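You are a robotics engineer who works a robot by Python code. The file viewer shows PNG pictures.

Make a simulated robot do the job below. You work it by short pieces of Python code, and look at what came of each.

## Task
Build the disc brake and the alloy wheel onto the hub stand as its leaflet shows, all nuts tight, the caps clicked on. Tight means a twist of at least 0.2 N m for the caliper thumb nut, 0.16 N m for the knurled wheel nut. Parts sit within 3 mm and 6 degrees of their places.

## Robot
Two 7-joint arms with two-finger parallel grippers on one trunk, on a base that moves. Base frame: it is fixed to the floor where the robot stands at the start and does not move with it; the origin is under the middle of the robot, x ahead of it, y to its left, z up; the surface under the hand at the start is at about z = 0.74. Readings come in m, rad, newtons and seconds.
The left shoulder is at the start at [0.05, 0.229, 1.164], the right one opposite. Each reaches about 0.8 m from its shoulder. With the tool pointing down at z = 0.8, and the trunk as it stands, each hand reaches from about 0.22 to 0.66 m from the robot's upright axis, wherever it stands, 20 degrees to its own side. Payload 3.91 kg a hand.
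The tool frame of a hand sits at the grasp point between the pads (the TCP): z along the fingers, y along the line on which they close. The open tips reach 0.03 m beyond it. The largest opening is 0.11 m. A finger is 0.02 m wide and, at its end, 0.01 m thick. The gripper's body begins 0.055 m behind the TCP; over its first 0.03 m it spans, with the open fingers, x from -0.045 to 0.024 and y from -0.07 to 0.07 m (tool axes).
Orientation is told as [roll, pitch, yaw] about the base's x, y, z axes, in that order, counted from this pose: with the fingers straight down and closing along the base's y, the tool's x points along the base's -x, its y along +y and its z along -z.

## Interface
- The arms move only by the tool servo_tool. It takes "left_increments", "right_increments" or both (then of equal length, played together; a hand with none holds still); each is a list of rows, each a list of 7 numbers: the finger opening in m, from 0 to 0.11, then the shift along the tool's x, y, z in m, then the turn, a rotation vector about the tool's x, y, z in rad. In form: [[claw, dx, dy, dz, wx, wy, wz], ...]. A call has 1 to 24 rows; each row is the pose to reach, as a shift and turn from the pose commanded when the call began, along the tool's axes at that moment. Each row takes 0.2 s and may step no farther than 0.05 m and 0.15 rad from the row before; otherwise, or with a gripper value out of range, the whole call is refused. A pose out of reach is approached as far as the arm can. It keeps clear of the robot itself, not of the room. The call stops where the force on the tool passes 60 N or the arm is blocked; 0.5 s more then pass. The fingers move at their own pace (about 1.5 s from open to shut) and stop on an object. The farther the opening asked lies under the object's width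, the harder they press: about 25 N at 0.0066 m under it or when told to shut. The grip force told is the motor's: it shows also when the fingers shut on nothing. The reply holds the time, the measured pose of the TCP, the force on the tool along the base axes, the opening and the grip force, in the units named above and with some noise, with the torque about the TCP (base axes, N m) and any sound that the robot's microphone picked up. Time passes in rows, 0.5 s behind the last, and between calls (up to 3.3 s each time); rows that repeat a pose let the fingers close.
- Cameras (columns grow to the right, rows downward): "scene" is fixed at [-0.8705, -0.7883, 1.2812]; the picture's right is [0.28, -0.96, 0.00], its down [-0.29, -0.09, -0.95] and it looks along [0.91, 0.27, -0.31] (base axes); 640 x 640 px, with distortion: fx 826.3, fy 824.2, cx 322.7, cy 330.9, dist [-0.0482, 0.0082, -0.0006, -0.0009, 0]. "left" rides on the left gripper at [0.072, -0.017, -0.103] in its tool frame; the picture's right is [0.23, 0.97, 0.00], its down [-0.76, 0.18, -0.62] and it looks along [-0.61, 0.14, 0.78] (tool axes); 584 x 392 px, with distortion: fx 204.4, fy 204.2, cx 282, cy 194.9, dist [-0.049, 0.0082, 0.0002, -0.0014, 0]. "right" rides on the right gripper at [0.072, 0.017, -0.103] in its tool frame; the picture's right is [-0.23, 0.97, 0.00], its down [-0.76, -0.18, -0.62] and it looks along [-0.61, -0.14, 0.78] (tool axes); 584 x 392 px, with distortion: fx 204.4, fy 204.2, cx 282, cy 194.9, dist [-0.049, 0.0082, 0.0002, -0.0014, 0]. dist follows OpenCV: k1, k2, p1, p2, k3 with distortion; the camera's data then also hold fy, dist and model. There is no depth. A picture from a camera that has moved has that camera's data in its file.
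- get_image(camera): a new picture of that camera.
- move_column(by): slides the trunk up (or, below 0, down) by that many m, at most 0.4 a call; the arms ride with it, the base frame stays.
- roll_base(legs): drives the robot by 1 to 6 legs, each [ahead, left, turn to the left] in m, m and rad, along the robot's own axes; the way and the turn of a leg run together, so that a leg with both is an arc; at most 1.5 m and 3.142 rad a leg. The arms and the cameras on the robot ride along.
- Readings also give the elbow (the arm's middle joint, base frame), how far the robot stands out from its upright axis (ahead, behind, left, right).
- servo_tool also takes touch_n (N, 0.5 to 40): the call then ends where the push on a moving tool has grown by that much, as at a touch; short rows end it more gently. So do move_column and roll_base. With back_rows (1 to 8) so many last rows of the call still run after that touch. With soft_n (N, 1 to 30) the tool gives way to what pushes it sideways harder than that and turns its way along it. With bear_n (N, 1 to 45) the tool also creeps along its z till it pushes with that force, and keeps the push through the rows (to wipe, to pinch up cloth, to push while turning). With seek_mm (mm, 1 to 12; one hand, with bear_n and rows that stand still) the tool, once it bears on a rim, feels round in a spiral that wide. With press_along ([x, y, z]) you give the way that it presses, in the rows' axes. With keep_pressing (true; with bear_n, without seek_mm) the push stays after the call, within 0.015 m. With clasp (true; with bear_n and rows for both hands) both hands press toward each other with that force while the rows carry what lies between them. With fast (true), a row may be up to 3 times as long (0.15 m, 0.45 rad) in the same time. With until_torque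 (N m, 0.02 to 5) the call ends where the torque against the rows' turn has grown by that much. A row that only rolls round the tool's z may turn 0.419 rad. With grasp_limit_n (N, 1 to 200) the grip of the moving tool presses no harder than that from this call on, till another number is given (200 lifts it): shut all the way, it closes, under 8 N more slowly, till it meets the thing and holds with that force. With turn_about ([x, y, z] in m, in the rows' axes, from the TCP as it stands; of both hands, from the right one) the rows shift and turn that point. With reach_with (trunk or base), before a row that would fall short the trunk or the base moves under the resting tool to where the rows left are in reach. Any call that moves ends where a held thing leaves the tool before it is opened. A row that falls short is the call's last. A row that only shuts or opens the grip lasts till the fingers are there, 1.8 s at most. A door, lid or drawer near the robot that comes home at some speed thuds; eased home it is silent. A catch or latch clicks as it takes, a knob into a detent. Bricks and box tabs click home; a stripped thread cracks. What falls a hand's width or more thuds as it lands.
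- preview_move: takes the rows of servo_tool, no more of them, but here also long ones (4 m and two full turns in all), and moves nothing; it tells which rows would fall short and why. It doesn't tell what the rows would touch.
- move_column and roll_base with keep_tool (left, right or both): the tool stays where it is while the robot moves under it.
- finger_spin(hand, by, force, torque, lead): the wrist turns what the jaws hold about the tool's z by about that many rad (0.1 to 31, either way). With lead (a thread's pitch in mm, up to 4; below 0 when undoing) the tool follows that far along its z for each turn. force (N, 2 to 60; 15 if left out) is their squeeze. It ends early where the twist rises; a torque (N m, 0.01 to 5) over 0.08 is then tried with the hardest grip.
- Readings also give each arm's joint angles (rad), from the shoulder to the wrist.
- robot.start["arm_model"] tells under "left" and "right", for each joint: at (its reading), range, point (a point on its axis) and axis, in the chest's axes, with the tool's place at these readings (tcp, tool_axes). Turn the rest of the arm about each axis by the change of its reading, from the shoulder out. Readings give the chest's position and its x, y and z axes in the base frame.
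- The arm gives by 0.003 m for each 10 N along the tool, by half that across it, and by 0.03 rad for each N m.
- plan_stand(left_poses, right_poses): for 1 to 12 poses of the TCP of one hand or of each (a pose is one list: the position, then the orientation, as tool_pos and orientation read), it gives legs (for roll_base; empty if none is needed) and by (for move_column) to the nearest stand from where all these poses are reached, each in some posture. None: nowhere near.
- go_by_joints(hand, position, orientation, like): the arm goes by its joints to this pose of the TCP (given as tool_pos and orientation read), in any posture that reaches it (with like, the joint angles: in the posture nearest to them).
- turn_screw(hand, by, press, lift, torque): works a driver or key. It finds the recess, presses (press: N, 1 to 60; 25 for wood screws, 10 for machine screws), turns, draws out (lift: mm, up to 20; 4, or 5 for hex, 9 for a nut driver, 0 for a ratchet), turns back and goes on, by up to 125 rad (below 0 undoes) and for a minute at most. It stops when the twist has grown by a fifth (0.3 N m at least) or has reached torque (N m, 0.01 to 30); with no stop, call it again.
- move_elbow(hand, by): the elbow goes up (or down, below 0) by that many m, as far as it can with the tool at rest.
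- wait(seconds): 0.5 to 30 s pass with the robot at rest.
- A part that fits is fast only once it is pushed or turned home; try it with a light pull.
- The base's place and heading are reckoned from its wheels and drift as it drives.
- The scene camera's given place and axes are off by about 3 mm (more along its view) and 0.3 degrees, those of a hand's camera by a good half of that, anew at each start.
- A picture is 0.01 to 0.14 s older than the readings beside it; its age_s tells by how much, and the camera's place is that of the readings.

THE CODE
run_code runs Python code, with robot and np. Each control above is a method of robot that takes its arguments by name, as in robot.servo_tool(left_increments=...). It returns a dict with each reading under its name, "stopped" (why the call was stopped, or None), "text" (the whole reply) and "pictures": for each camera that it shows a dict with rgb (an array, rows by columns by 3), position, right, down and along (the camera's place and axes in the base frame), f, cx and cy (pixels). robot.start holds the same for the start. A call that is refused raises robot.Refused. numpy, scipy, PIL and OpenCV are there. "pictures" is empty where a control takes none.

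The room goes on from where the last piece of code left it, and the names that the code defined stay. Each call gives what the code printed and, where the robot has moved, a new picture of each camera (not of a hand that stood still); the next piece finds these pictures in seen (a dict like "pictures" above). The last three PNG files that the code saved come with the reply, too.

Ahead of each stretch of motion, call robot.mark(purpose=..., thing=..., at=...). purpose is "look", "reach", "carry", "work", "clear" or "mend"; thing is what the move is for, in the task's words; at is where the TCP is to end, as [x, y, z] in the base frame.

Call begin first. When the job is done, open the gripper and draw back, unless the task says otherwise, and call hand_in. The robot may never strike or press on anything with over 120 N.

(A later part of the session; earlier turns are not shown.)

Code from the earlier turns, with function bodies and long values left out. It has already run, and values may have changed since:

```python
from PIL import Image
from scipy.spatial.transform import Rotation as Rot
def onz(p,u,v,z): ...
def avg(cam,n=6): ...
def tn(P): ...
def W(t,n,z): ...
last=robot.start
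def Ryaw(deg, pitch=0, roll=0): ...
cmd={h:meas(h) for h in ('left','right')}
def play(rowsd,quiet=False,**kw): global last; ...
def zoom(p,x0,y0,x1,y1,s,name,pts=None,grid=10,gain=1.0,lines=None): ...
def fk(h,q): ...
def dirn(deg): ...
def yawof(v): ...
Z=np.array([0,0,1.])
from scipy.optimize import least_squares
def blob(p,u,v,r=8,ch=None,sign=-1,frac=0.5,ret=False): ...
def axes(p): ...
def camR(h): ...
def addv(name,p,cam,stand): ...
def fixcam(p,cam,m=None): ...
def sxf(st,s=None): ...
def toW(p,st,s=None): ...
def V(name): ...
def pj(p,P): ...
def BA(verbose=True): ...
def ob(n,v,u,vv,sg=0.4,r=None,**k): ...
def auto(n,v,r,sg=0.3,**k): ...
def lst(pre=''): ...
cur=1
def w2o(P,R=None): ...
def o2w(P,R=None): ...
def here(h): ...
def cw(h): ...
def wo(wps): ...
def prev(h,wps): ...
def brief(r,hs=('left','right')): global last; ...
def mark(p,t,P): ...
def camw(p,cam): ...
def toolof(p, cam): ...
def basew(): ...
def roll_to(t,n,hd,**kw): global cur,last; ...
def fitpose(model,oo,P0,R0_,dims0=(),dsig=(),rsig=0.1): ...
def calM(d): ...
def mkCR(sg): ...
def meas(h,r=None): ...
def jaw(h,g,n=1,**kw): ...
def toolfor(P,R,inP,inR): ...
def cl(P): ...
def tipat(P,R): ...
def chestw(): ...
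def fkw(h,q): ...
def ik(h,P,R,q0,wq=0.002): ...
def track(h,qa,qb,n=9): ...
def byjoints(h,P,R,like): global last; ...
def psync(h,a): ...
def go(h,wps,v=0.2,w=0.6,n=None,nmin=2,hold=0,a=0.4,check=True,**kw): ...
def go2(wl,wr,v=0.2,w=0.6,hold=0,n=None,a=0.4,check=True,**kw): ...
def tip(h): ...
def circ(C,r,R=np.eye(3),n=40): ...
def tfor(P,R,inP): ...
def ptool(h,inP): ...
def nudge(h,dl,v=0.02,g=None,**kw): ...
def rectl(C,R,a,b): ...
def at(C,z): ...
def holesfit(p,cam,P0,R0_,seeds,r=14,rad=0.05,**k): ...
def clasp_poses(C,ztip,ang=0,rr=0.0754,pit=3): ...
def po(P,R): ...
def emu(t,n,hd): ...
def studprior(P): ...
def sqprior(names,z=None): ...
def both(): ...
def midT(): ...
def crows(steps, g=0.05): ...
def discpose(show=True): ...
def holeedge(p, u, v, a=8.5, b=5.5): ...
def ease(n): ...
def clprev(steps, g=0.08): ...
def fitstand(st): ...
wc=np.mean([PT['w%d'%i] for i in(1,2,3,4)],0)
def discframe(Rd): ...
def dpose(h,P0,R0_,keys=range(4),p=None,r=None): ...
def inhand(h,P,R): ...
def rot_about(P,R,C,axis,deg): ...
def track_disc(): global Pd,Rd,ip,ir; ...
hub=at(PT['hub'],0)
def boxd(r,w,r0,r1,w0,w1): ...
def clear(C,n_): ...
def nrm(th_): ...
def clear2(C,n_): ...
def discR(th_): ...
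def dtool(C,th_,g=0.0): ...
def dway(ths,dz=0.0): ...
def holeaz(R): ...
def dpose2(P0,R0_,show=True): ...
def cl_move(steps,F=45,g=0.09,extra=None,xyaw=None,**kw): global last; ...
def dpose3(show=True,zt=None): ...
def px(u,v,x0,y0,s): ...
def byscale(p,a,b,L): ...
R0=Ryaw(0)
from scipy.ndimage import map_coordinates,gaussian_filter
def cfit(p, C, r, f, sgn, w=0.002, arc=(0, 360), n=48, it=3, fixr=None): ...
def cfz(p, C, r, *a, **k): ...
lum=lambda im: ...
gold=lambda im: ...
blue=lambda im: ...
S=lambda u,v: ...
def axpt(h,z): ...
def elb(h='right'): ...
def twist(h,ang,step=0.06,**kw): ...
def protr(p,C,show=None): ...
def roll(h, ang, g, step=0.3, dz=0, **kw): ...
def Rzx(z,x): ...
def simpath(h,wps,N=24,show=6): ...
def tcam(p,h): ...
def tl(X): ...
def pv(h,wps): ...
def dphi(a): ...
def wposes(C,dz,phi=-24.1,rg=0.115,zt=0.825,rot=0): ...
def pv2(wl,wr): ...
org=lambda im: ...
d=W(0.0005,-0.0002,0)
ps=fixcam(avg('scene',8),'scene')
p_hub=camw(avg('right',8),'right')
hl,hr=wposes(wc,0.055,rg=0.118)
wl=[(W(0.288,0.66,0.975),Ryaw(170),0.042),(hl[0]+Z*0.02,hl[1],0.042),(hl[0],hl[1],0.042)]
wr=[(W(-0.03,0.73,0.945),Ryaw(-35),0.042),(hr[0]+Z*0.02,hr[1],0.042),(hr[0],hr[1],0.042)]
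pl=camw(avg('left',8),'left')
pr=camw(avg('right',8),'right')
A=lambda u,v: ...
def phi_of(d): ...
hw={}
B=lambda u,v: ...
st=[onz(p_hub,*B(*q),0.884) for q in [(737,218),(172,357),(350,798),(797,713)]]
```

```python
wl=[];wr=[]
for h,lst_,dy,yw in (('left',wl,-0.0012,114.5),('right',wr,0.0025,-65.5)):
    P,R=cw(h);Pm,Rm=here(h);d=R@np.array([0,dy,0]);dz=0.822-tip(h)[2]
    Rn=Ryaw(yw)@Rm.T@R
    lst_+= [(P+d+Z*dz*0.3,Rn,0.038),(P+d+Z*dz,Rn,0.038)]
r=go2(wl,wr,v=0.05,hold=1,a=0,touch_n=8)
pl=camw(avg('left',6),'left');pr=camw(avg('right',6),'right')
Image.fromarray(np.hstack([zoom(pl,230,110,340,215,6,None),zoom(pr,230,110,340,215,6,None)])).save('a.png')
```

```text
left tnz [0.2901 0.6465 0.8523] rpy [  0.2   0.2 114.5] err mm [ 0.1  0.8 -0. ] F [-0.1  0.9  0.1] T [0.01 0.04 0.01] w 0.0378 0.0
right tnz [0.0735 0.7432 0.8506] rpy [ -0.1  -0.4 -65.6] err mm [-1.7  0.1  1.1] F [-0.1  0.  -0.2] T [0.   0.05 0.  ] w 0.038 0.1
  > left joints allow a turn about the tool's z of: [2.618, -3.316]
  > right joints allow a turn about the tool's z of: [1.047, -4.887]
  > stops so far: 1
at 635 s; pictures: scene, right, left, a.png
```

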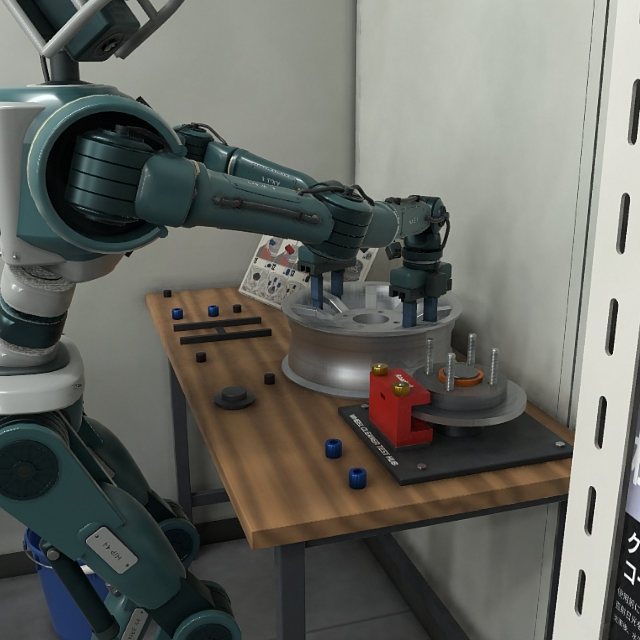

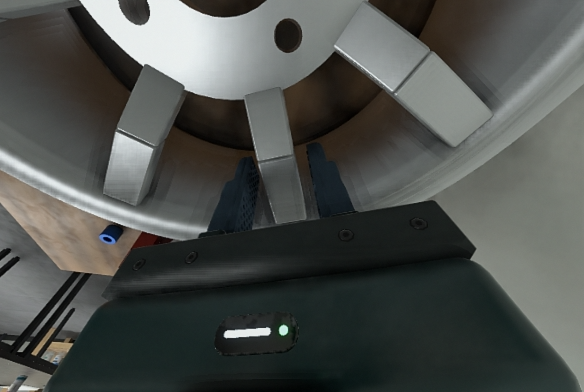

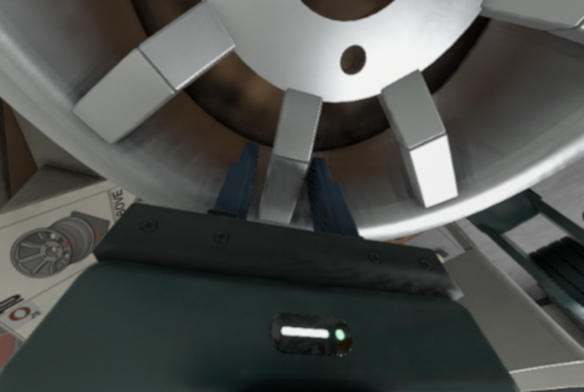

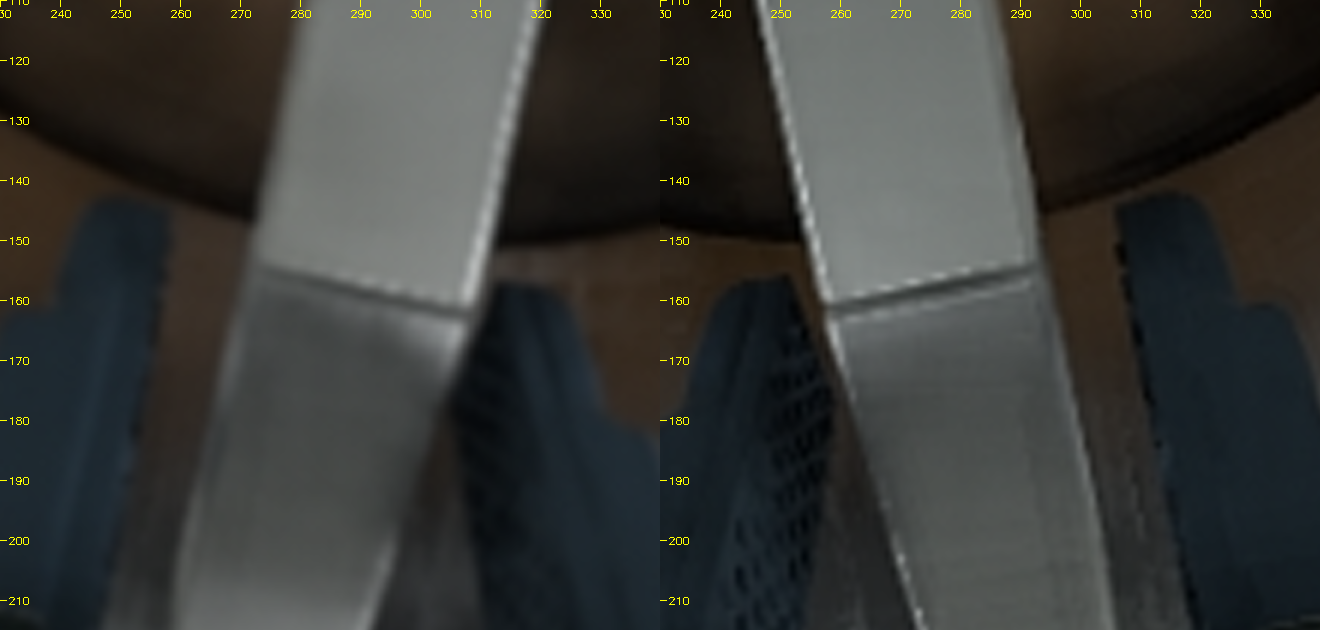

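```python
r=play({h:[(cmd[h][0],cmd[h][1],0.0)]*3 for h in ('left','right')})
def snap():
    out={}
    for h in ('left','right'):
        p=camw(avg(h,6),h);out[h]=(p,tcam(p,h),here(h))
    return out
def holeT(s,h,guess):
    o=cfit(s[h][1],R0@guess,0.0067,lum,1,w=0.003);return tl(o[0]),o[1],o[2]
S0=snap();hT={}
for h,k in (('left','L'),('right','R1')):
    P,R=S0[h][2];hT[h]=holeT(S0,h,R.T@(hw[k]-P));print(h,hT[h])
def move2(dl,dr=None,v=0.02,hold=2,rotl=0,**kw):
    wl=[(cw('left')[0]+d,cw('left')[1],0.0) for d in dl];wr=[(cw('right')[0]+d,cw('right')[1],0.0) for d in (dr or dl)]
    return go2(wl,wr,v=v,hold=hold,a=0,**kw)
def mf(r): 
    A_,_=sxf(cur);return {h:np.round(tn(np.array(r[h+'_mean force'])),1) for h in ('left','right')}
mark('carry','wheel',wposes(hub,0.02,rg=0.118,rot=-1.5)[1][0])
r=move2([Z*0.015],v=0.012,hold=3);print(mf(r))
S1=snap()
for h in ('left','right'): print(h,holeT(S1,h,hT[h][0]))
ps=fixcam(avg('scene',6),'scene');zoom(ps,270,270,470,410,6,'b.png',gain=1.3);
```

```text
left tnz [0.2907 0.6453 0.8538] rpy [  0.1   0.2 114. ] err mm [ 0.7 -0.3  1.5] F [0.6 1.1 1. ] T [-0.04  0.03 -0.24] w 0.0222 24.8
right tnz [0.0739 0.7424 0.8495] rpy [  0.   -0.4 -65.9] err mm [-1.2 -0.8 -0. ] F [ 1.   0.8 -0.4] T [-0.01  0.02 -0.18] w 0.0221 24.9
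  > left_mean force: [0.76, -0.21, 0.34]
  > right_mean force: [1.13, -0.28, 0.02]
  > left joints allow a turn about the tool's z of: [2.618, -3.316]
  > right joints allow a turn about the tool's z of: [1.047, -4.887]
  > stops so far: 1
left (array([0.0726, 0.0199, 0.0207]), np.float64(0.006617312909274226), 0.01178920445361496)
right (array([0.0721, 0.0191, 0.0156]), np.float64(0.00672810843249185), 0.055207535687856316)
left tnz [0.2916 0.647  0.8674] rpy [  0.4   0.3 114. ] err mm [1.7 1.3 0. ] F [ -0.6  -2.7 -17.3] T [-0.1  -0.05 -0.36] w 0.022 24.9
right tnz [0.0742 0.7446 0.8636] rpy [ -0.3  -0.5 -66. ] err mm [-0.9  1.4 -0.8] F [  0.5   2.6 -18.7] T [-0.01 -0.09 -0.14] w 0.0221 24.9
  > left_mean force: [-1.68, 0.6, -16.59]
  > right_mean force: [1.43, -0.6, -18.33]
  > left joints allow a turn about the tool's z of: [2.618, -3.316]
  > right joints allow a turn about the tool's z of: [1.047, -4.887]
  > stops so far: 1
{'left': array([ -1.1,  -1.4, -16.6]), 'right': array([  0.8,   1.3, -18.3])}
left (array([0.0726, 0.0195, 0.0207]), np.float64(0.006587689705736852), 0.022491733576696267)
right (array([0.0722, 0.0189, 0.0156]), np.float64(0.006735381563780065), 0.051928837456112834)
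at 638 s; pictures: scene, right, left, b.png
```

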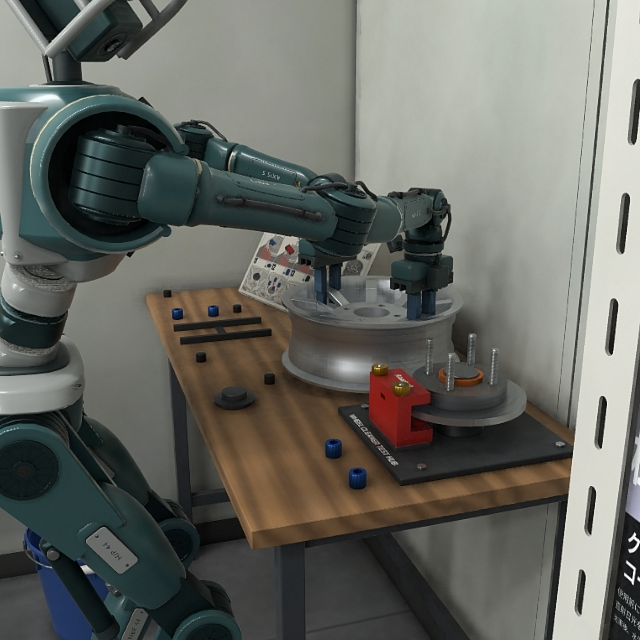

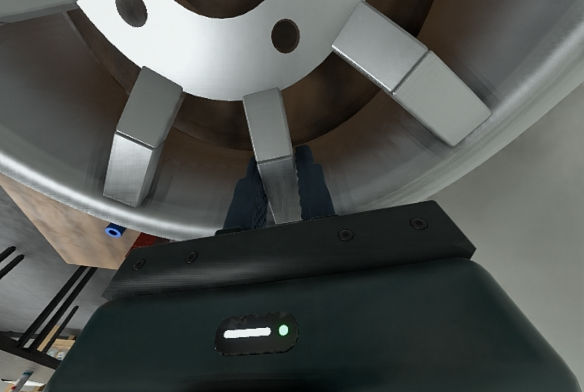

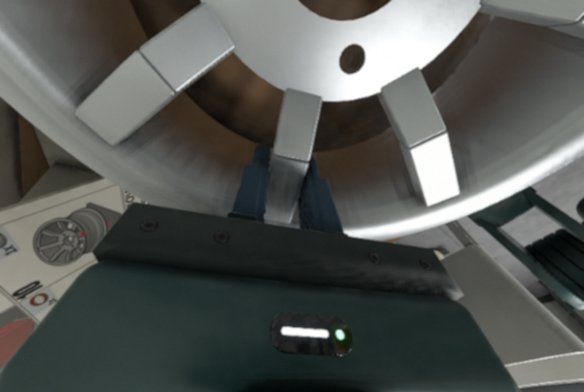

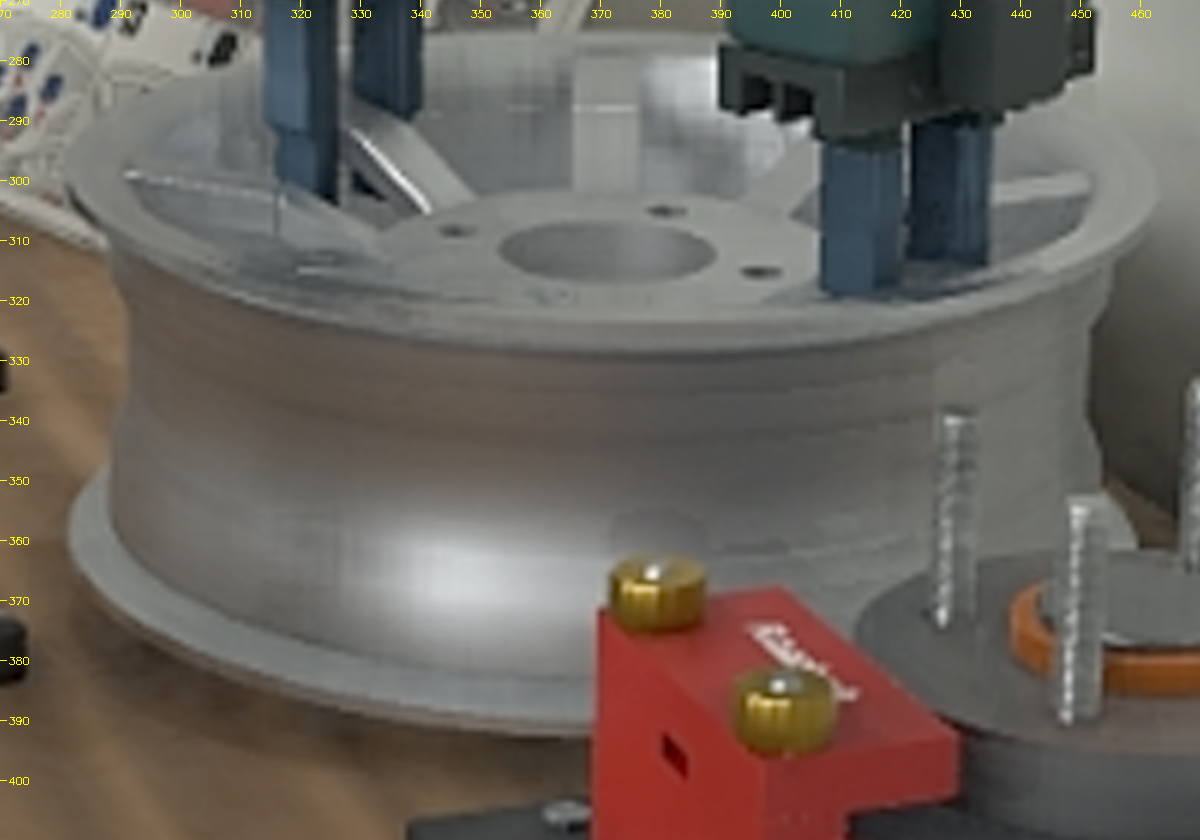

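```python
def slip(Sa,Sb):
    out={}
    for h,box in (('left',(280,140,303,168)),('right',(262,140,288,168))):
        a=Sa[h][0]['rgb'].mean(2);b=Sb[h][0]['rgb'].mean(2)
        def knee(im):
            ys=[]
            for x in range(box[0],box[2]):
                col=gaussian_filter(im[:,x],0.7);g=col[2:]+col[:-2]-2*col[1:-1];k=box[1]+np.argmax(g[box[1]-1:box[3]-1]);y0,y1,y2=g[k-2],g[k-1],g[k]
                ys.append(k+0.5*(y0-y2)/(y0-2*y1+y2))
            return np.array(ys)
        out[h]=round(float(np.median(knee(b)-knee(a))),2)
    return out
print('slip px so far',slip(S0,S1))
u=dphi(-24.5)
r=move2([u*0.0025],[-u*0.0025],v=0.004,hold=3);print(mf(r))
S2=snap();print('slip px',slip(S0,S2))
for h in ('left','right'): print(h,holeT(S2,h,hT[h][0]))
```

```text
slip px so far {'left': -0.15, 'right': -0.04}
left tnz [0.2923 0.6479 0.8672] rpy [  0.4   0.2 114. ] err mm [ 0.1  3.3 -0.1] F [ -5.1  -0.8 -18. ] T [-0.02  0.1  -0.26] w 0.022 24.9
right tnz [0.0761 0.7441 0.8628] rpy [ -0.3  -0.3 -65.9] err mm [ 3.3 -0.2 -1.7] F [  6.4  -0.6 -17.6] T [ 0.03 -0.08 -0.2 ] w 0.0221 24.6
  > left_mean force: [-4.48, -3.59, -17.46]
  > right_mean force: [4.49, 3.72, -17.65]
  > left joints allow a turn about the tool's z of: [2.618, -3.316]
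  > right joints allow a turn about the tool's z of: [1.047, -4.887]
  > stops so far: 1
{'left': array([ -5.7,   0.5, -17.5]), 'right': array([  5.8,  -0.6, -17.6])}
slip px {'left': -0.18, 'right': -0.13}
left (array([0.0726, 0.0195, 0.0207]), np.float64(0.006594614660961743), 0.019437516497878074)
right (array([0.0722, 0.0189, 0.0156]), np.float64(0.00672502937745387), 0.031725566628683886)
at 640 s; pictures: scene
```

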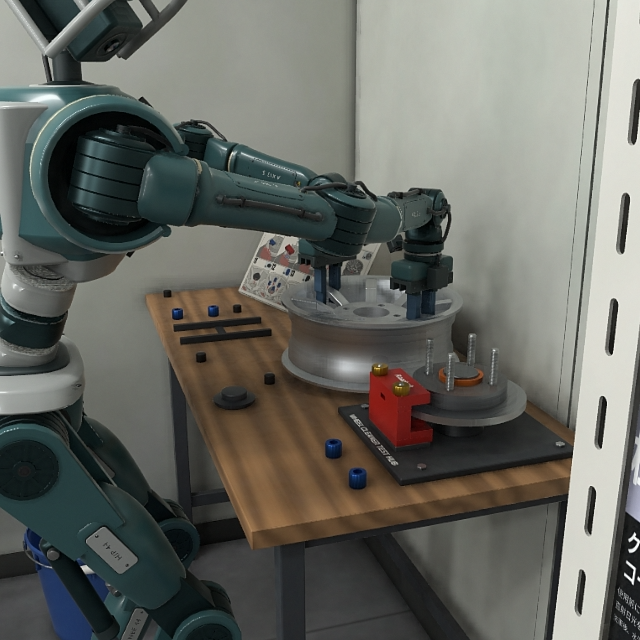

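```python
r=move2([u*0.0035],[-u*0.0035],v=0.006,hold=2);print(mf(r))
S3=snap();print('slip px',slip(S0,S3))
for h in ('left','right'): print(h,holeT(S3,h,hT[h][0]))
```

```text
left tnz [0.2923 0.6474 0.8674] rpy [  0.4   0.6 113.9] err mm [-3.   4.3  0. ] F [-10.8   3.4 -18.4] T [-0.04 -0.   -0.14] w 0.022 25.2
right tnz [0.0752 0.7443 0.8643] rpy [ -0.3  -0.1 -65.8] err mm [ 5.5 -1.5 -0.2] F [ 11.1  -3.1 -17.3] T [ 0.03 -0.09 -0.27] w 0.0221 25.7
  > left_mean force: [-7.88, -8.93, -17.8]
  > right_mean force: [7.88, 9.26, -17.67]
  > left joints allow a turn about the tool's z of: [2.618, -3.316]
  > right joints allow a turn about the tool's z of: [1.047, -4.887]
  > stops so far: 1
{'left': array([-11.5,   3. , -17.8]), 'right': array([ 11.7,  -3.3, -17.7])}
slip px {'left': -0.34, 'right': -0.51}
left (array([0.0726, 0.0194, 0.0207]), np.float64(0.006571655013537473), 0.012951805223455383)
right (array([0.0722, 0.019 , 0.0156]), np.float64(0.006677464608551481), 0.05175308762999601)
at 641 s; pictures: scene
```

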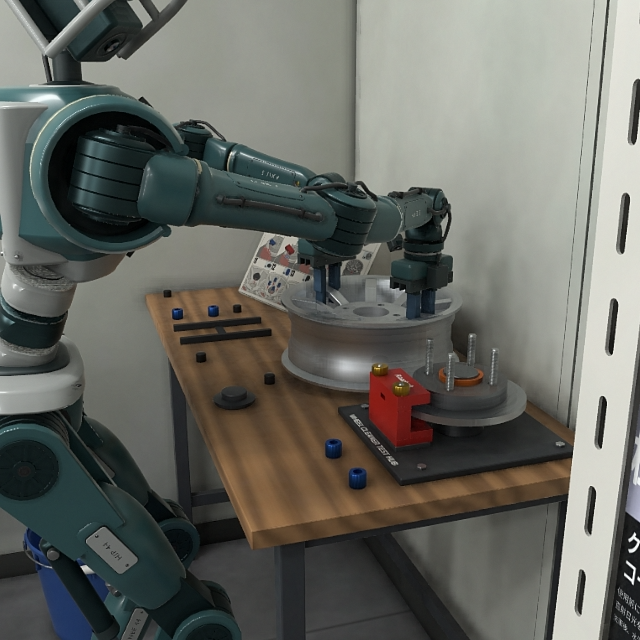

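```python
r=move2([-u*0.0058+Z*0.004,-u*0.0058+Z*0.07],[u*0.0058+Z*0.004,u*0.0058+Z*0.07],v=0.035,hold=2);print(mf(r))
S4=snap();print('slip px',slip(S0,S4))
if max(abs(x) for x in slip(S0,S4).values())<1.5 and not r['stopped']:
    r=move2([Z*0.075],v=0.035,hold=2);print(mf(r))
    S4=snap();print('slip px',slip(S0,S4))
for h in ('left','right'): print(h,holeT(S4,h,hT[h][0]))
```

```text
left tnz [0.291  0.6481 0.9353] rpy [  0.5   0.2 113.7] err mm [ 0.9  2.5 -2. ] F [ -3.7  -1.5 -17.4] T [-0.06 -0.02 -0.42] w 0.022 25.5
right tnz [0.0738 0.7454 0.9319] rpy [ -0.2  -0.3 -66.2] err mm [-1.1  2.2 -2.6] F [  3.7   0.8 -17.9] T [ 0.03  0.02 -0.3 ] w 0.0221 25.0
  > left_mean force: [-4.17, -0.27, -18.06]
  > right_mean force: [3.71, 0.73, -17.22]
  > left joints allow a turn about the tool's z of: [2.618, -3.316]
  > right joints allow a turn about the tool's z of: [1.047, -4.887]
  > stops so far: 1
{'left': array([ -3.6,  -2.1, -18.1]), 'right': array([  3.5,   1.5, -17.2])}
slip px {'left': -0.25, 'right': -0.49}
left tnz [0.2907 0.6484 1.0113] rpy [  0.3   0.2 114. ] err mm [ 0.6  2.8 -1. ] F [ -2.1  -1.4 -17.7] T [-0.05 -0.02 -0.26] w 0.022 24.5
right tnz [0.0754 0.7456 1.0091] rpy [ -0.3  -0.4 -65.8] err mm [ 0.5  2.3 -0.4] F [  2.   -0.2 -17.1] T [-0.01 -0.06 -0.1 ] w 0.0221 24.9
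  > left_mean force: [-2.23, -0.36, -17.47]
  > right_mean force: [2.41, 0.92, -18.09]
  > left joints allow a turn about the tool's z of: [2.618, -3.316]
  > right joints allow a turn about the tool's z of: [1.047, -4.887]
  > stops so far: 1
{'left': array([ -2. ,  -1. , -17.5]), 'right': array([  2.5,   0.6, -18.1])}
slip px {'left': -0.29, 'right': -0.5}
left (array([0.0727, 0.0195, 0.0207]), np.float64(0.006614609037028296), 0.04138354385848633)
right (array([0.0722, 0.0189, 0.0156]), np.float64(0.006700588711730322), 0.024064232892407906)
at 647 s; pictures: scene, right, left
```

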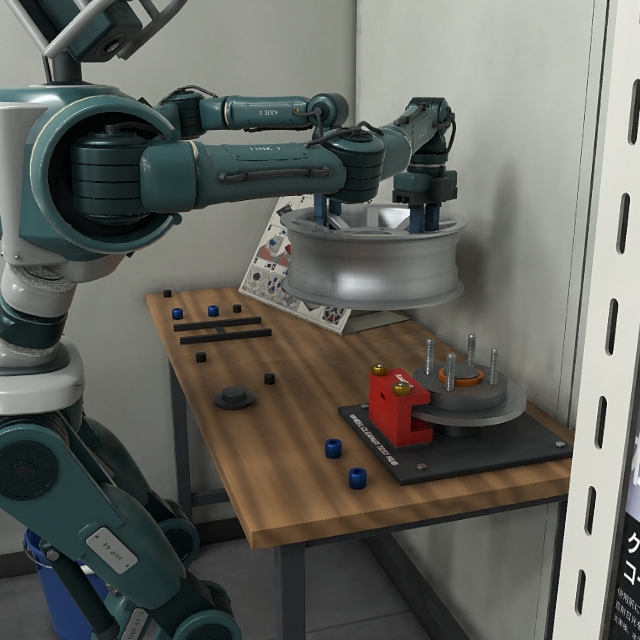

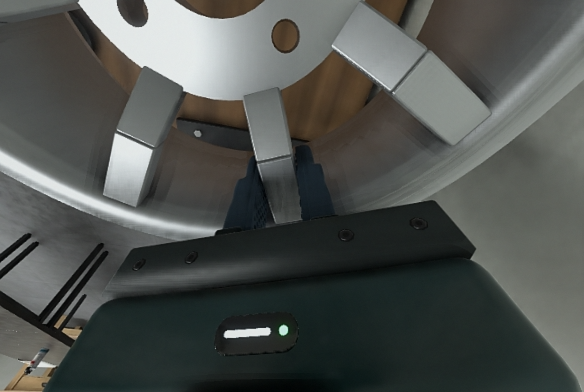

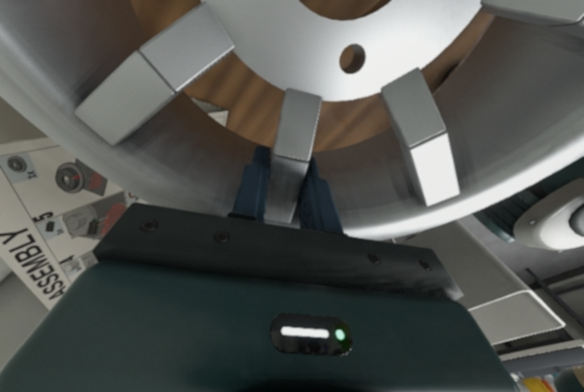

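```python
def wstate():
    a=ptool('left',hT['left'][0]);b=ptool('right',hT['right'][0]);return (a+b)/2,phi_of(a-b),a,b
def wmove(d,dphi_=0,v=0.04,hold=2,dzl=0,n=None,**kw):
    c=wstate()[0];Q=Rot.from_rotvec(-Z*np.radians(dphi_)).as_matrix();w={}
    for h in ('left','right'):
        P,R=cw(h);w[h]=[(c+Q@(P-c)+d+Z*dzl*(1 if h=='left' else -1),Q@R,0.0)]
    return go2(w['left'],w['right'],v=v,hold=hold,a=0,n=n,**kw)
c,ph,a,b=wstate();print(tn(c),ph,tn(a),tn(b),np.linalg.norm(a-b))
hubN=W(-0.1338,0.7155,0);D=at(hubN,c[2])-c;dph=-44.9-ph;print(tn(D),dph)
r=wmove(D/2,dph/2,n=21);print(mf(r))
S4=snap();sl=slip(S0,S4);print('slip px',sl)
if max(abs(x) for x in sl.values())<1.5 and not r['stopped']:
    r=wmove(D/2,dph/2,n=21);print(mf(r))
    S4=snap();print('slip px',slip(S0,S4))
c,ph,a,b=wstate();print(tn(c),ph,tn(a),tn(b),np.linalg.norm(a-b),last['left_joint angles'])
```

```text
[0.1825 0.6965 0.992 ] -47.62991871085178 [0.2162 0.6596 0.991 ] [0.1489 0.7334 0.9929] 0.09987828152675968
[-0.3163  0.019   0.    ] 2.729918710851784
left tnz [0.1334 0.6595 1.0122] rpy [  0.2  -0.1 112.7] err mm [ 0.3  1.9 -0.2] F [ -3.2  -0.6 -17.9] T [ 0.02  0.04 -0.39] w 0.022 24.6
right tnz [-0.0856  0.7517  1.009 ] rpy [ -0.   -0.1 -67.3] err mm [-1.2  1.5 -0.5] F [  2.1   1.3 -18.2] T [ 0.05  0.02 -0.15] w 0.0221 24.8
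  > left_mean force: [-3.08, -0.89, -17.61]
  > right_mean force: [3.27, 0.17, -17.28]
  > left joints allow a turn about the tool's z of: [2.793, -3.142]
  > right joints allow a turn about the tool's z of: [1.047, -4.887]
  > stops so far: 1
{'left': array([ -3. ,  -1. , -17.6]), 'right': array([  2.8,   1.7, -17.3])}
slip px {'left': -0.47, 'right': -0.71}
left tnz [-0.0231  0.6727  1.0102] rpy [  0.4  -0.2 111.2] err mm [ 0.8  2.9 -2.1] F [ -1.1  -2.6 -18.1] T [ 0.01  0.03 -0.42] w 0.022 25.1
right tnz [-0.2436  0.7598  1.0076] rpy [ -0.3  -0.  -68.6] err mm [ 0.   2.7 -1.9] F [  0.9   2.3 -16.8] T [ 0.02  0.06 -0.15] w 0.0221 25.0
  > left_mean force: [-2.26, 0.65, -18.03]
  > right_mean force: [2.54, -0.67, -16.63]
  > left joints allow a turn about the tool's z of: [2.793, -3.142]
  > right joints allow a turn about the tool's z of: [1.396, -4.538]
  > stops so far: 1
{'left': array([ -1.5,  -1.8, -18. ]), 'right': array([  1.7,   2. , -16.6])}
slip px {'left': -0.52, 'right': -0.93}
[-0.1337  0.7156  0.9906] -44.77638850171968 [-0.0979  0.6801  0.9894] [-0.1695  0.7511  0.9919] 0.10084532284291116 [1.677, -0.141, -1.597, 0.963, -1.457, 1.599, -0.161]
at 656 s; pictures: scene, right, left
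```

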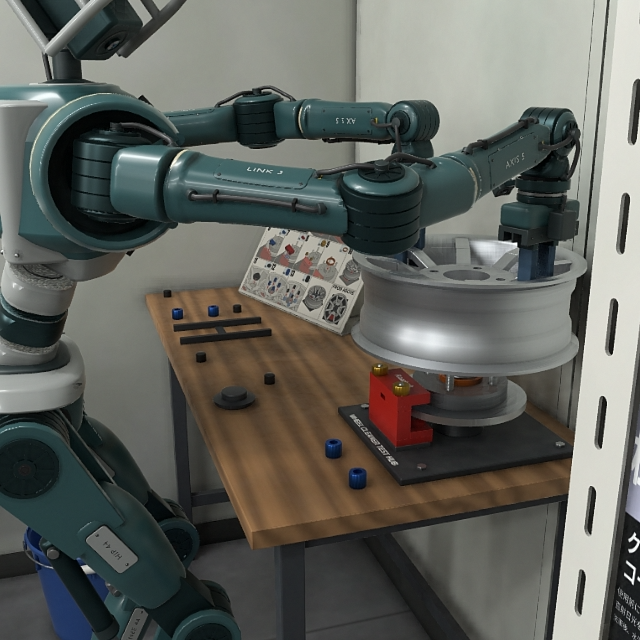

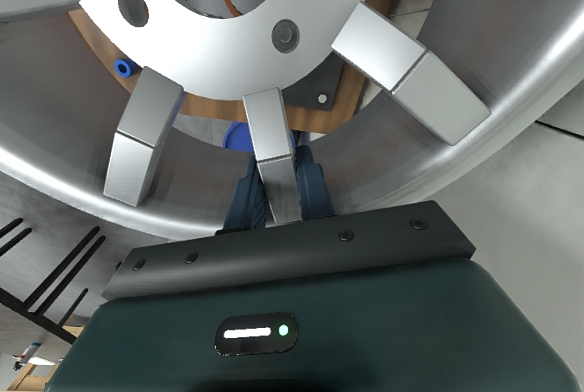

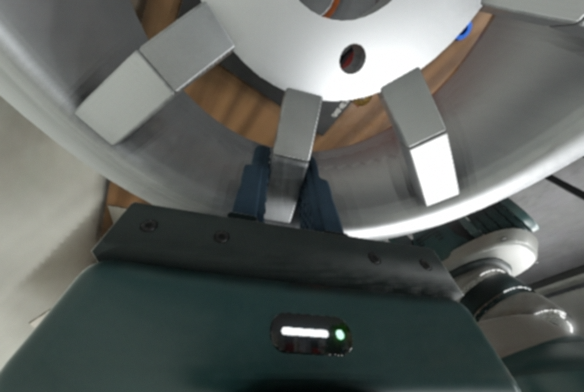

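```python
pl=S4['left'][0];pr=S4['right'][0]
def zz(p,cx,cy,lines=None,gain=1.5): return zoom(p,cx-22,cy-22,cx+22,cy+22,13,None,gain=gain,lines=lines)
Image.fromarray(np.hstack([zz(pl,352,59),zz(pr,286,36,[circ(at(b,0.884),0.005)])])).save('a.png')
Image.fromarray(np.hstack([zz(S1['left'][0],352,59,[circ(ptool('left',hT['left'][0])*0+S1['left'][2][0]+S1['left'][2][1]@hT['left'][0]-Z*th,0.0066) for th in (0,0.02,0.03)]),zoom(pr,110,0,154,44,13,None,gain=1.5)])).save('b.png')
ps=fixcam(avg('scene',6),'scene');zoom(ps,340,230,600,440,4.5,'c.png',gain=1.3,lines=[circ(at(hubN,0.9906-0.0934),0.165),circ(at(hubN,0.9906+0.0286),0.165)]);
```

```text
at 656 s; pictures: a.png, b.png, c.png
```

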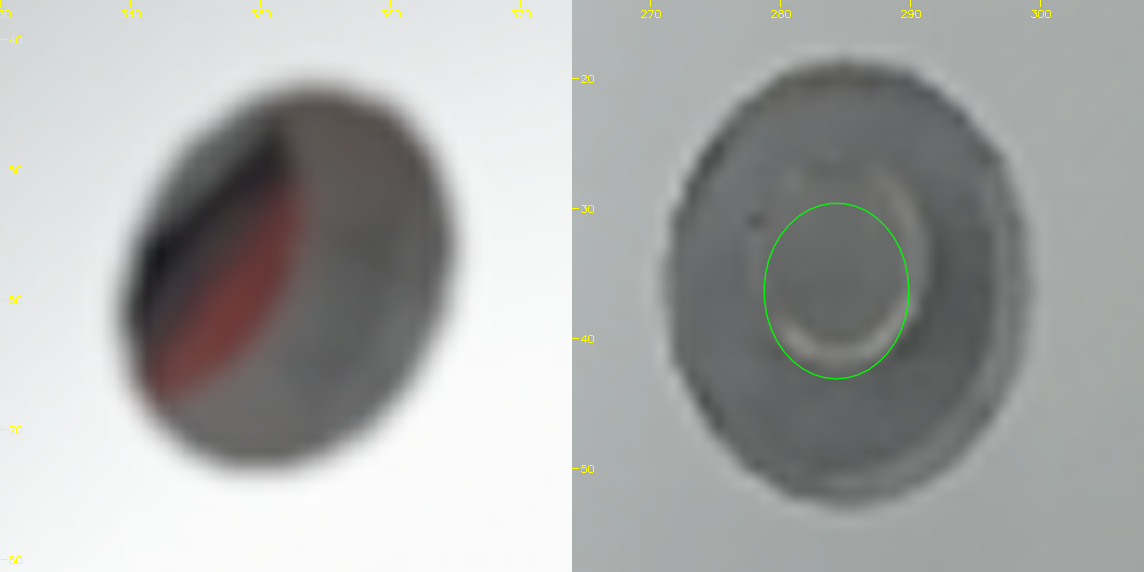

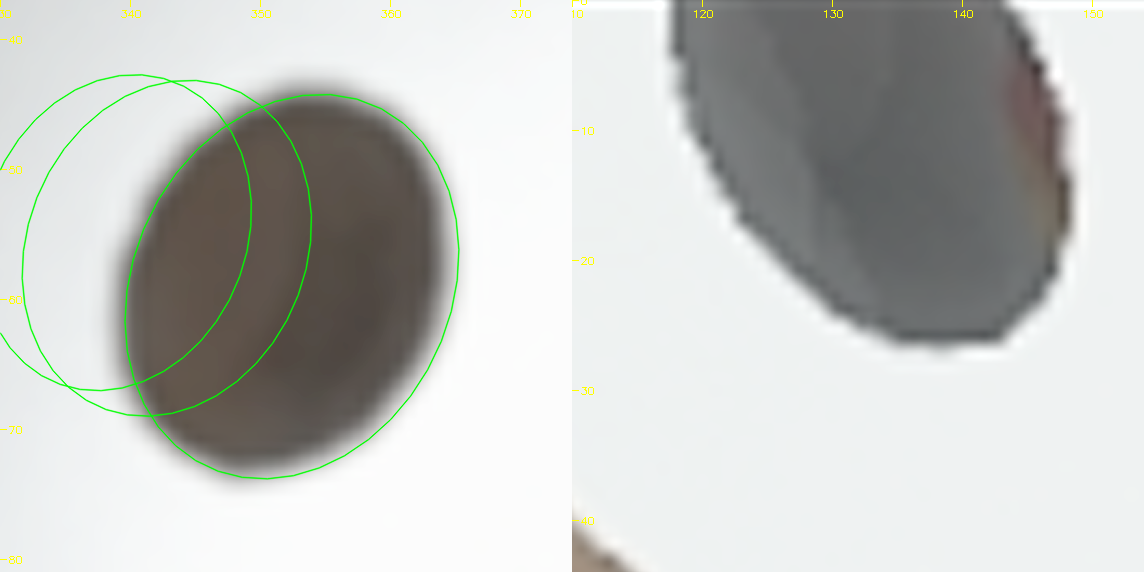

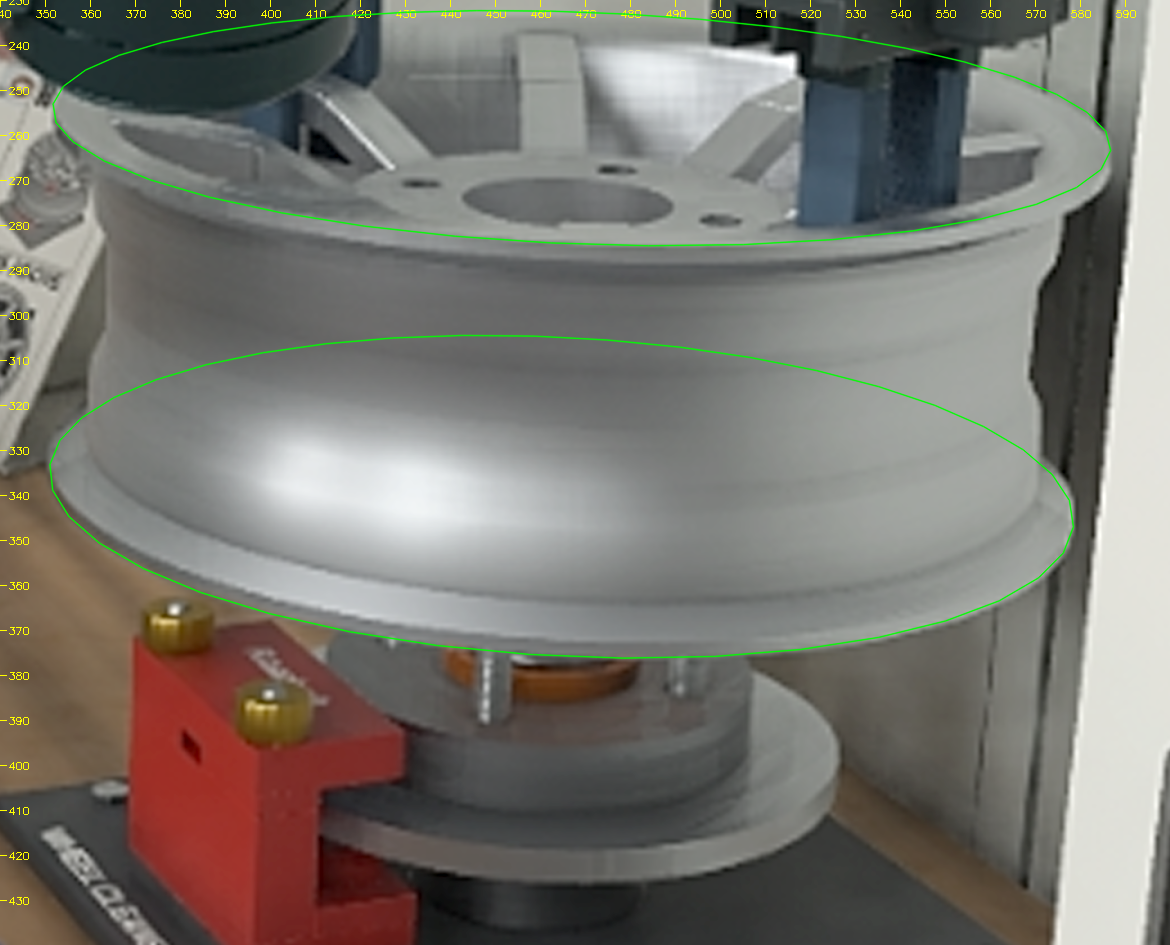

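```python
r=wmove(-Z*0.077,v=0.024,touch_n=10);print(mf(r) if not r['stopped'] else '')
S5=snap();print('slip px',slip(S0,S5))
for h in ('left','right'): print(h,holeT(S5,h,hT[h][0]))
c,ph,a,b=wstate();print(tn(c),ph,tn(a),tn(b),np.linalg.norm(a-b))
pl=S5['left'][0];pr=S5['right'][0]
Image.fromarray(np.hstack([zz(pl,352,59),zz(pr,286,36,[circ(at(b,0.884),0.005)])])).save('a.png')
Image.fromarray(np.vstack([zoom(pl,290,0,410,40,9,None,gain=1.3),zoom(pr,110,0,290,50,6,None,gain=1.3)])).save('b.png')
```

```text
left tnz [-0.0242  0.6723  0.9331] rpy [  0.4  -0.  111.3] err mm [-0.3  2.5 -2.3] F [ -2.7  -1.6 -17.9] T [-0.01  0.04 -0.37] w 0.022 25.2
right tnz [-0.2445  0.7606  0.9313] rpy [ -0.2  -0.2 -68.6] err mm [-0.9  3.5 -1.2] F [  2.3   1.7 -18.2] T [-0.01 -0.04 -0.12] w 0.0221 25.1
  > left_mean force: [-2.62, -0.91, -17.6]
  > right_mean force: [2.76, 0.65, -18.12]
  > left joints allow a turn about the tool's z of: [2.793, -3.142]
  > right joints allow a turn about the tool's z of: [1.396, -4.538]
  > stops so far: 1
{'left': array([ -2.7,  -0.7, -17.6]), 'right': array([  2.6,   1. , -18.1])}
slip px {'left': -0.62, 'right': -0.89}
left (array([0.0727, 0.0196, 0.0207]), np.float64(0.006621230821966582), 0.014121877956609508)
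right (array([0.0722, 0.0188, 0.0156]), np.float64(0.006543359837555018), 0.08976954760201535)
[-0.1348  0.7159  0.9139] -45.24351545499052 [-0.0991  0.6799  0.9125] [-0.1705  0.7519  0.9153] 0.1014645534515492
at 660 s; pictures: scene, right, left, a.png, b.png
```

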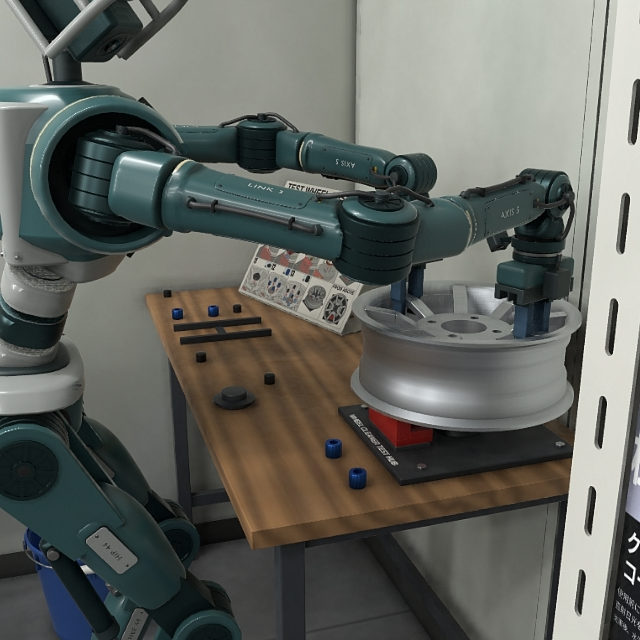

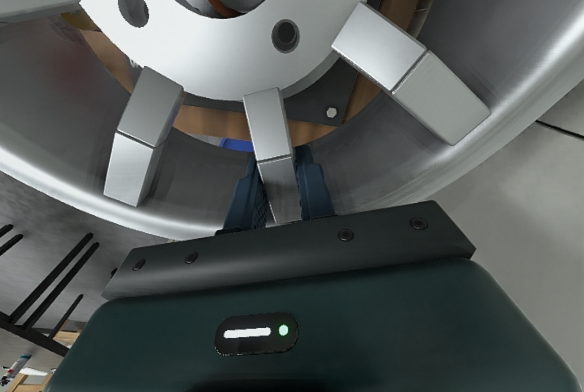

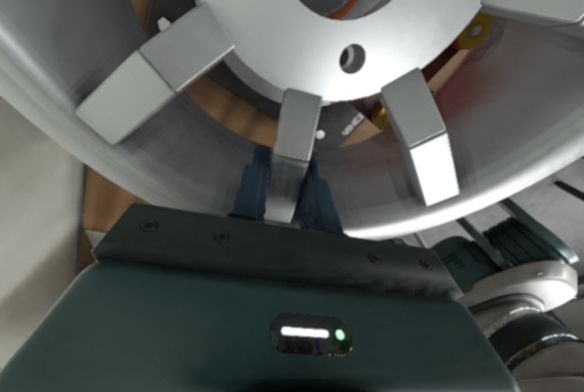

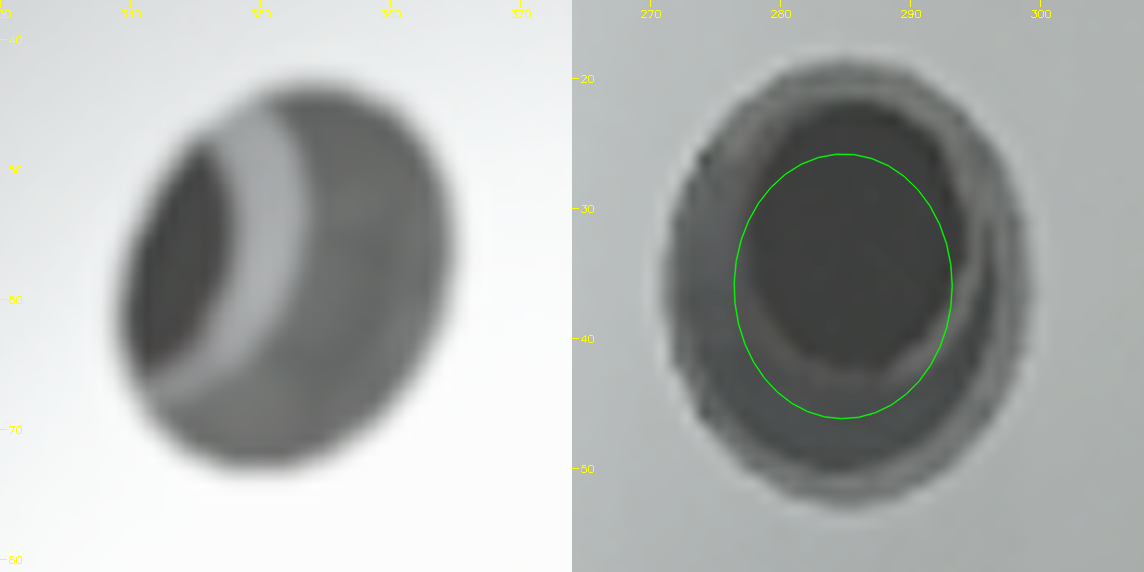

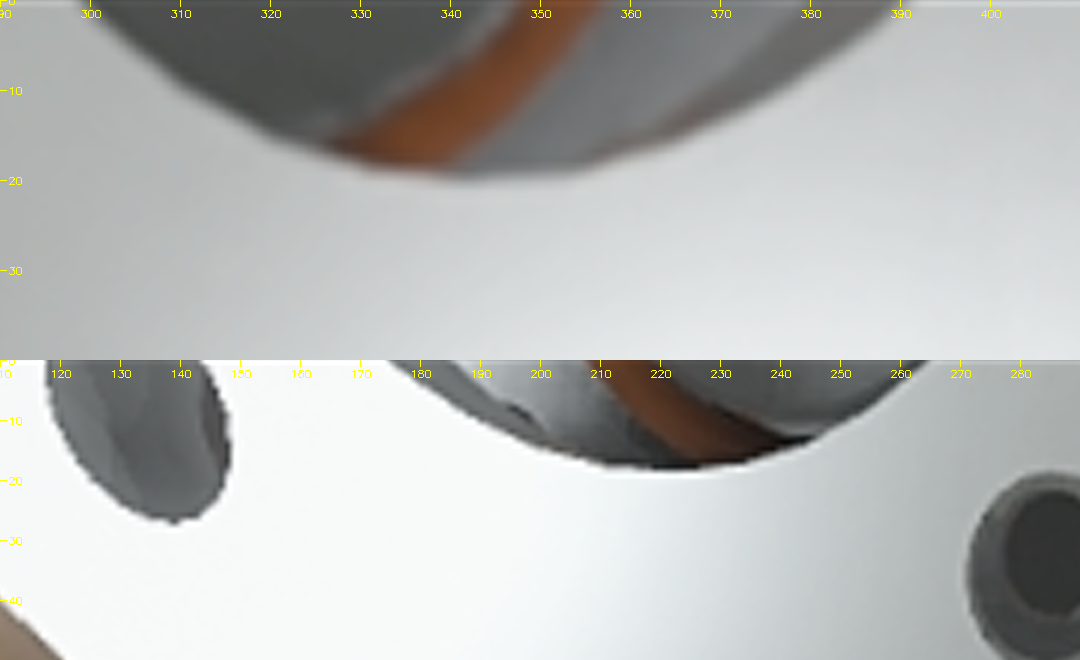

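```python
def arcfit(p,uv,z,r):
    pts=np.array([onz(p,*q,z) for q in uv]);c0=pts.mean(0)
    best=None
    for dx in ([0.004,0],[-0.004,0],[0,0.004],[0,-0.004]):
        s=least_squares(lambda x:np.linalg.norm(pts[:,:2]-x,axis=1)-r,c0[:2]+dx)
        if best is None or s.cost<best.cost: best=s
    return np.append(best.x,z),np.round(best.fun*1000,2)
o=cfit(pr,onz(pr,286,32,0.884),0.005,lum,1,w=0.0008);sR=o[0];print('stud R',tn(sR),o[1:],'offset',tn(sR-at(b,0.884)))
A=lambda u,v:px(u,v,330,37,13)
sL,e=arcfit(pl,[A(*q) for q in [(203,143),(228,175),(241,220),(236,270),(215,320),(185,355),(150,378)]],0.884,0.005);print('stud L',tn(sL),e,'offset',tn(sL-at(a,0.884)))
hb_,e=arcfit(pl,[A(*q) for q in [(262,103),(292,140),(309,200),(300,270),(268,330),(220,375),(170,398)]],a[2]-0.022,0.0067);print('hole L bottom',tn(hb_),e,'stud - hole bottom',tn(sL-at(hb_,0.884)))
A=lambda u,v:px(u,v,264-44,14,13)
hb2,e=arcfit(pr,[A(*q) for q in [(840,472),(780,462),(900,455),(950,410),(985,340),(995,270),(720,420)]],b[2]-0.022,0.0067);print('hole R bottom',tn(hb2),e,'stud - hole bottom',tn(sR-at(hb2,0.884)))
```

```text
stud R [-0.1685  0.7522  0.884 ] (np.float64(0.005028784620820827), 0.04842095821448343, 46) offset [0.002  0.0003 0.    ]
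stud L [-0.0989  0.6786  0.884 ] [ 0.25  0.08 -0.04 -0.15 -0.1   0.05  0.3 ] offset [ 0.0002 -0.0013  0.    ]
hole L bottom [-0.0994  0.6799  0.8905] [-0.18 -0.03  0.1   0.11 -0.   -0.1  -0.08] stud - hole bottom [ 0.0006 -0.0013  0.    ]
hole R bottom [-0.1706  0.7515  0.8933] [-0.06  0.02 -0.05 -0.06  0.04  0.19  0.21] stud - hole bottom [0.0021 0.0007 0.    ]
at 660 s; pictures: none, as the robot has not moved
```

```python
def walign(show=True):
    S=snap();c,ph,a,b=wstate();pl=S['left'][0];pr=S['right'][0]
    oR=cfit(pr,at(b,0.884),0.005,lum,1,w=0.0015,it=4);dR=oR[0]-at(b,0.884)
    zt=a[2]-0.9125+0.884*0+0.884
    ar=np.degrees(np.arctan2(*tn(at(a,0)-at(pl['position'],0))[[1,0]]))
    oL=cfit(pl,at(a,0.884),0.005,lum,1,w=0.0018,it=4,arc=(ar-55,ar+55),fixr=0.005,n=24);dL=oL[0]-at(a,0.884)
    m=(dL+dR)/2;dp=np.degrees(((dL-dR)@dphi(45))/0.1)
    print('dL',tn(dL),oL[1:],'dR',tn(dR),oR[1:],'shift',tn(m),'dphi',round(dp,2),'z',round(c[2],4),'slip',slip(S0,S))
    Image.fromarray(np.hstack([zz(pl,352,59,[circ(oL[0],0.005)]),zz(pr,286,36,[circ(oR[0],oR[1])])])).save('a.png')
    return m,dp
m,dp=walign()
r=wmove(W(0.0013,-0.0004,-0.004),-1.4,n=5);print(mf(r))
m,dp=walign()
```

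```text
dL [ 0.0004 -0.001   0.    ] (0.005, 0.08775460437948635, 24) dR [0.0028 0.0002 0.    ] (np.float64(0.0056045744775575414), 0.22653122761604524, 45) shift [ 0.0016 -0.0004  0.    ] dphi -1.47 z 0.9139 slip {'left': -0.62, 'right': -0.89}
left tnz [-0.0227  0.6691  0.9297] rpy [  0.4  -0.  112.5] err mm [ 1.1  2.5 -1.6] F [ -1.1  -1.1 -16.6] T [-0.02 -0.05 -0.36] w 0.022 24.8
right tnz [-0.2434  0.7606  0.9265] rpy [ -0.3  -0.2 -67.3] err mm [-2.2  1.3 -2. ] F [  1.7   1.3 -18.6] T [-0.02 -0.06 -0.04] w 0.0221 24.9
  > left_mean force: [-1.88, -0.1, -17.2]
  > right_mean force: [1.54, -0.26, -18.22]
  > left joints allow a turn about the tool's z of: [2.793, -3.142]
  > right joints allow a turn about the tool's z of: [1.396, -4.538]
  > stops so far: 1
{'left': array([ -1.6,  -1. , -17.2]), 'right': array([  1.1,   1.1, -18.2])}
dL [-0.0003  0.0002  0.    ] (0.005, 0.046066911735683905, 24) dR [0.0003 0.0003 0.    ] (np.float64(0.005378709131080292), 0.11547431874310957, 46) shift [-0.      0.0002  0.    ] dphi -0.25 z 0.9099 slip {'left': -0.59, 'right': -0.91}
at 662 s; pictures: scene, right, left, a.png
```

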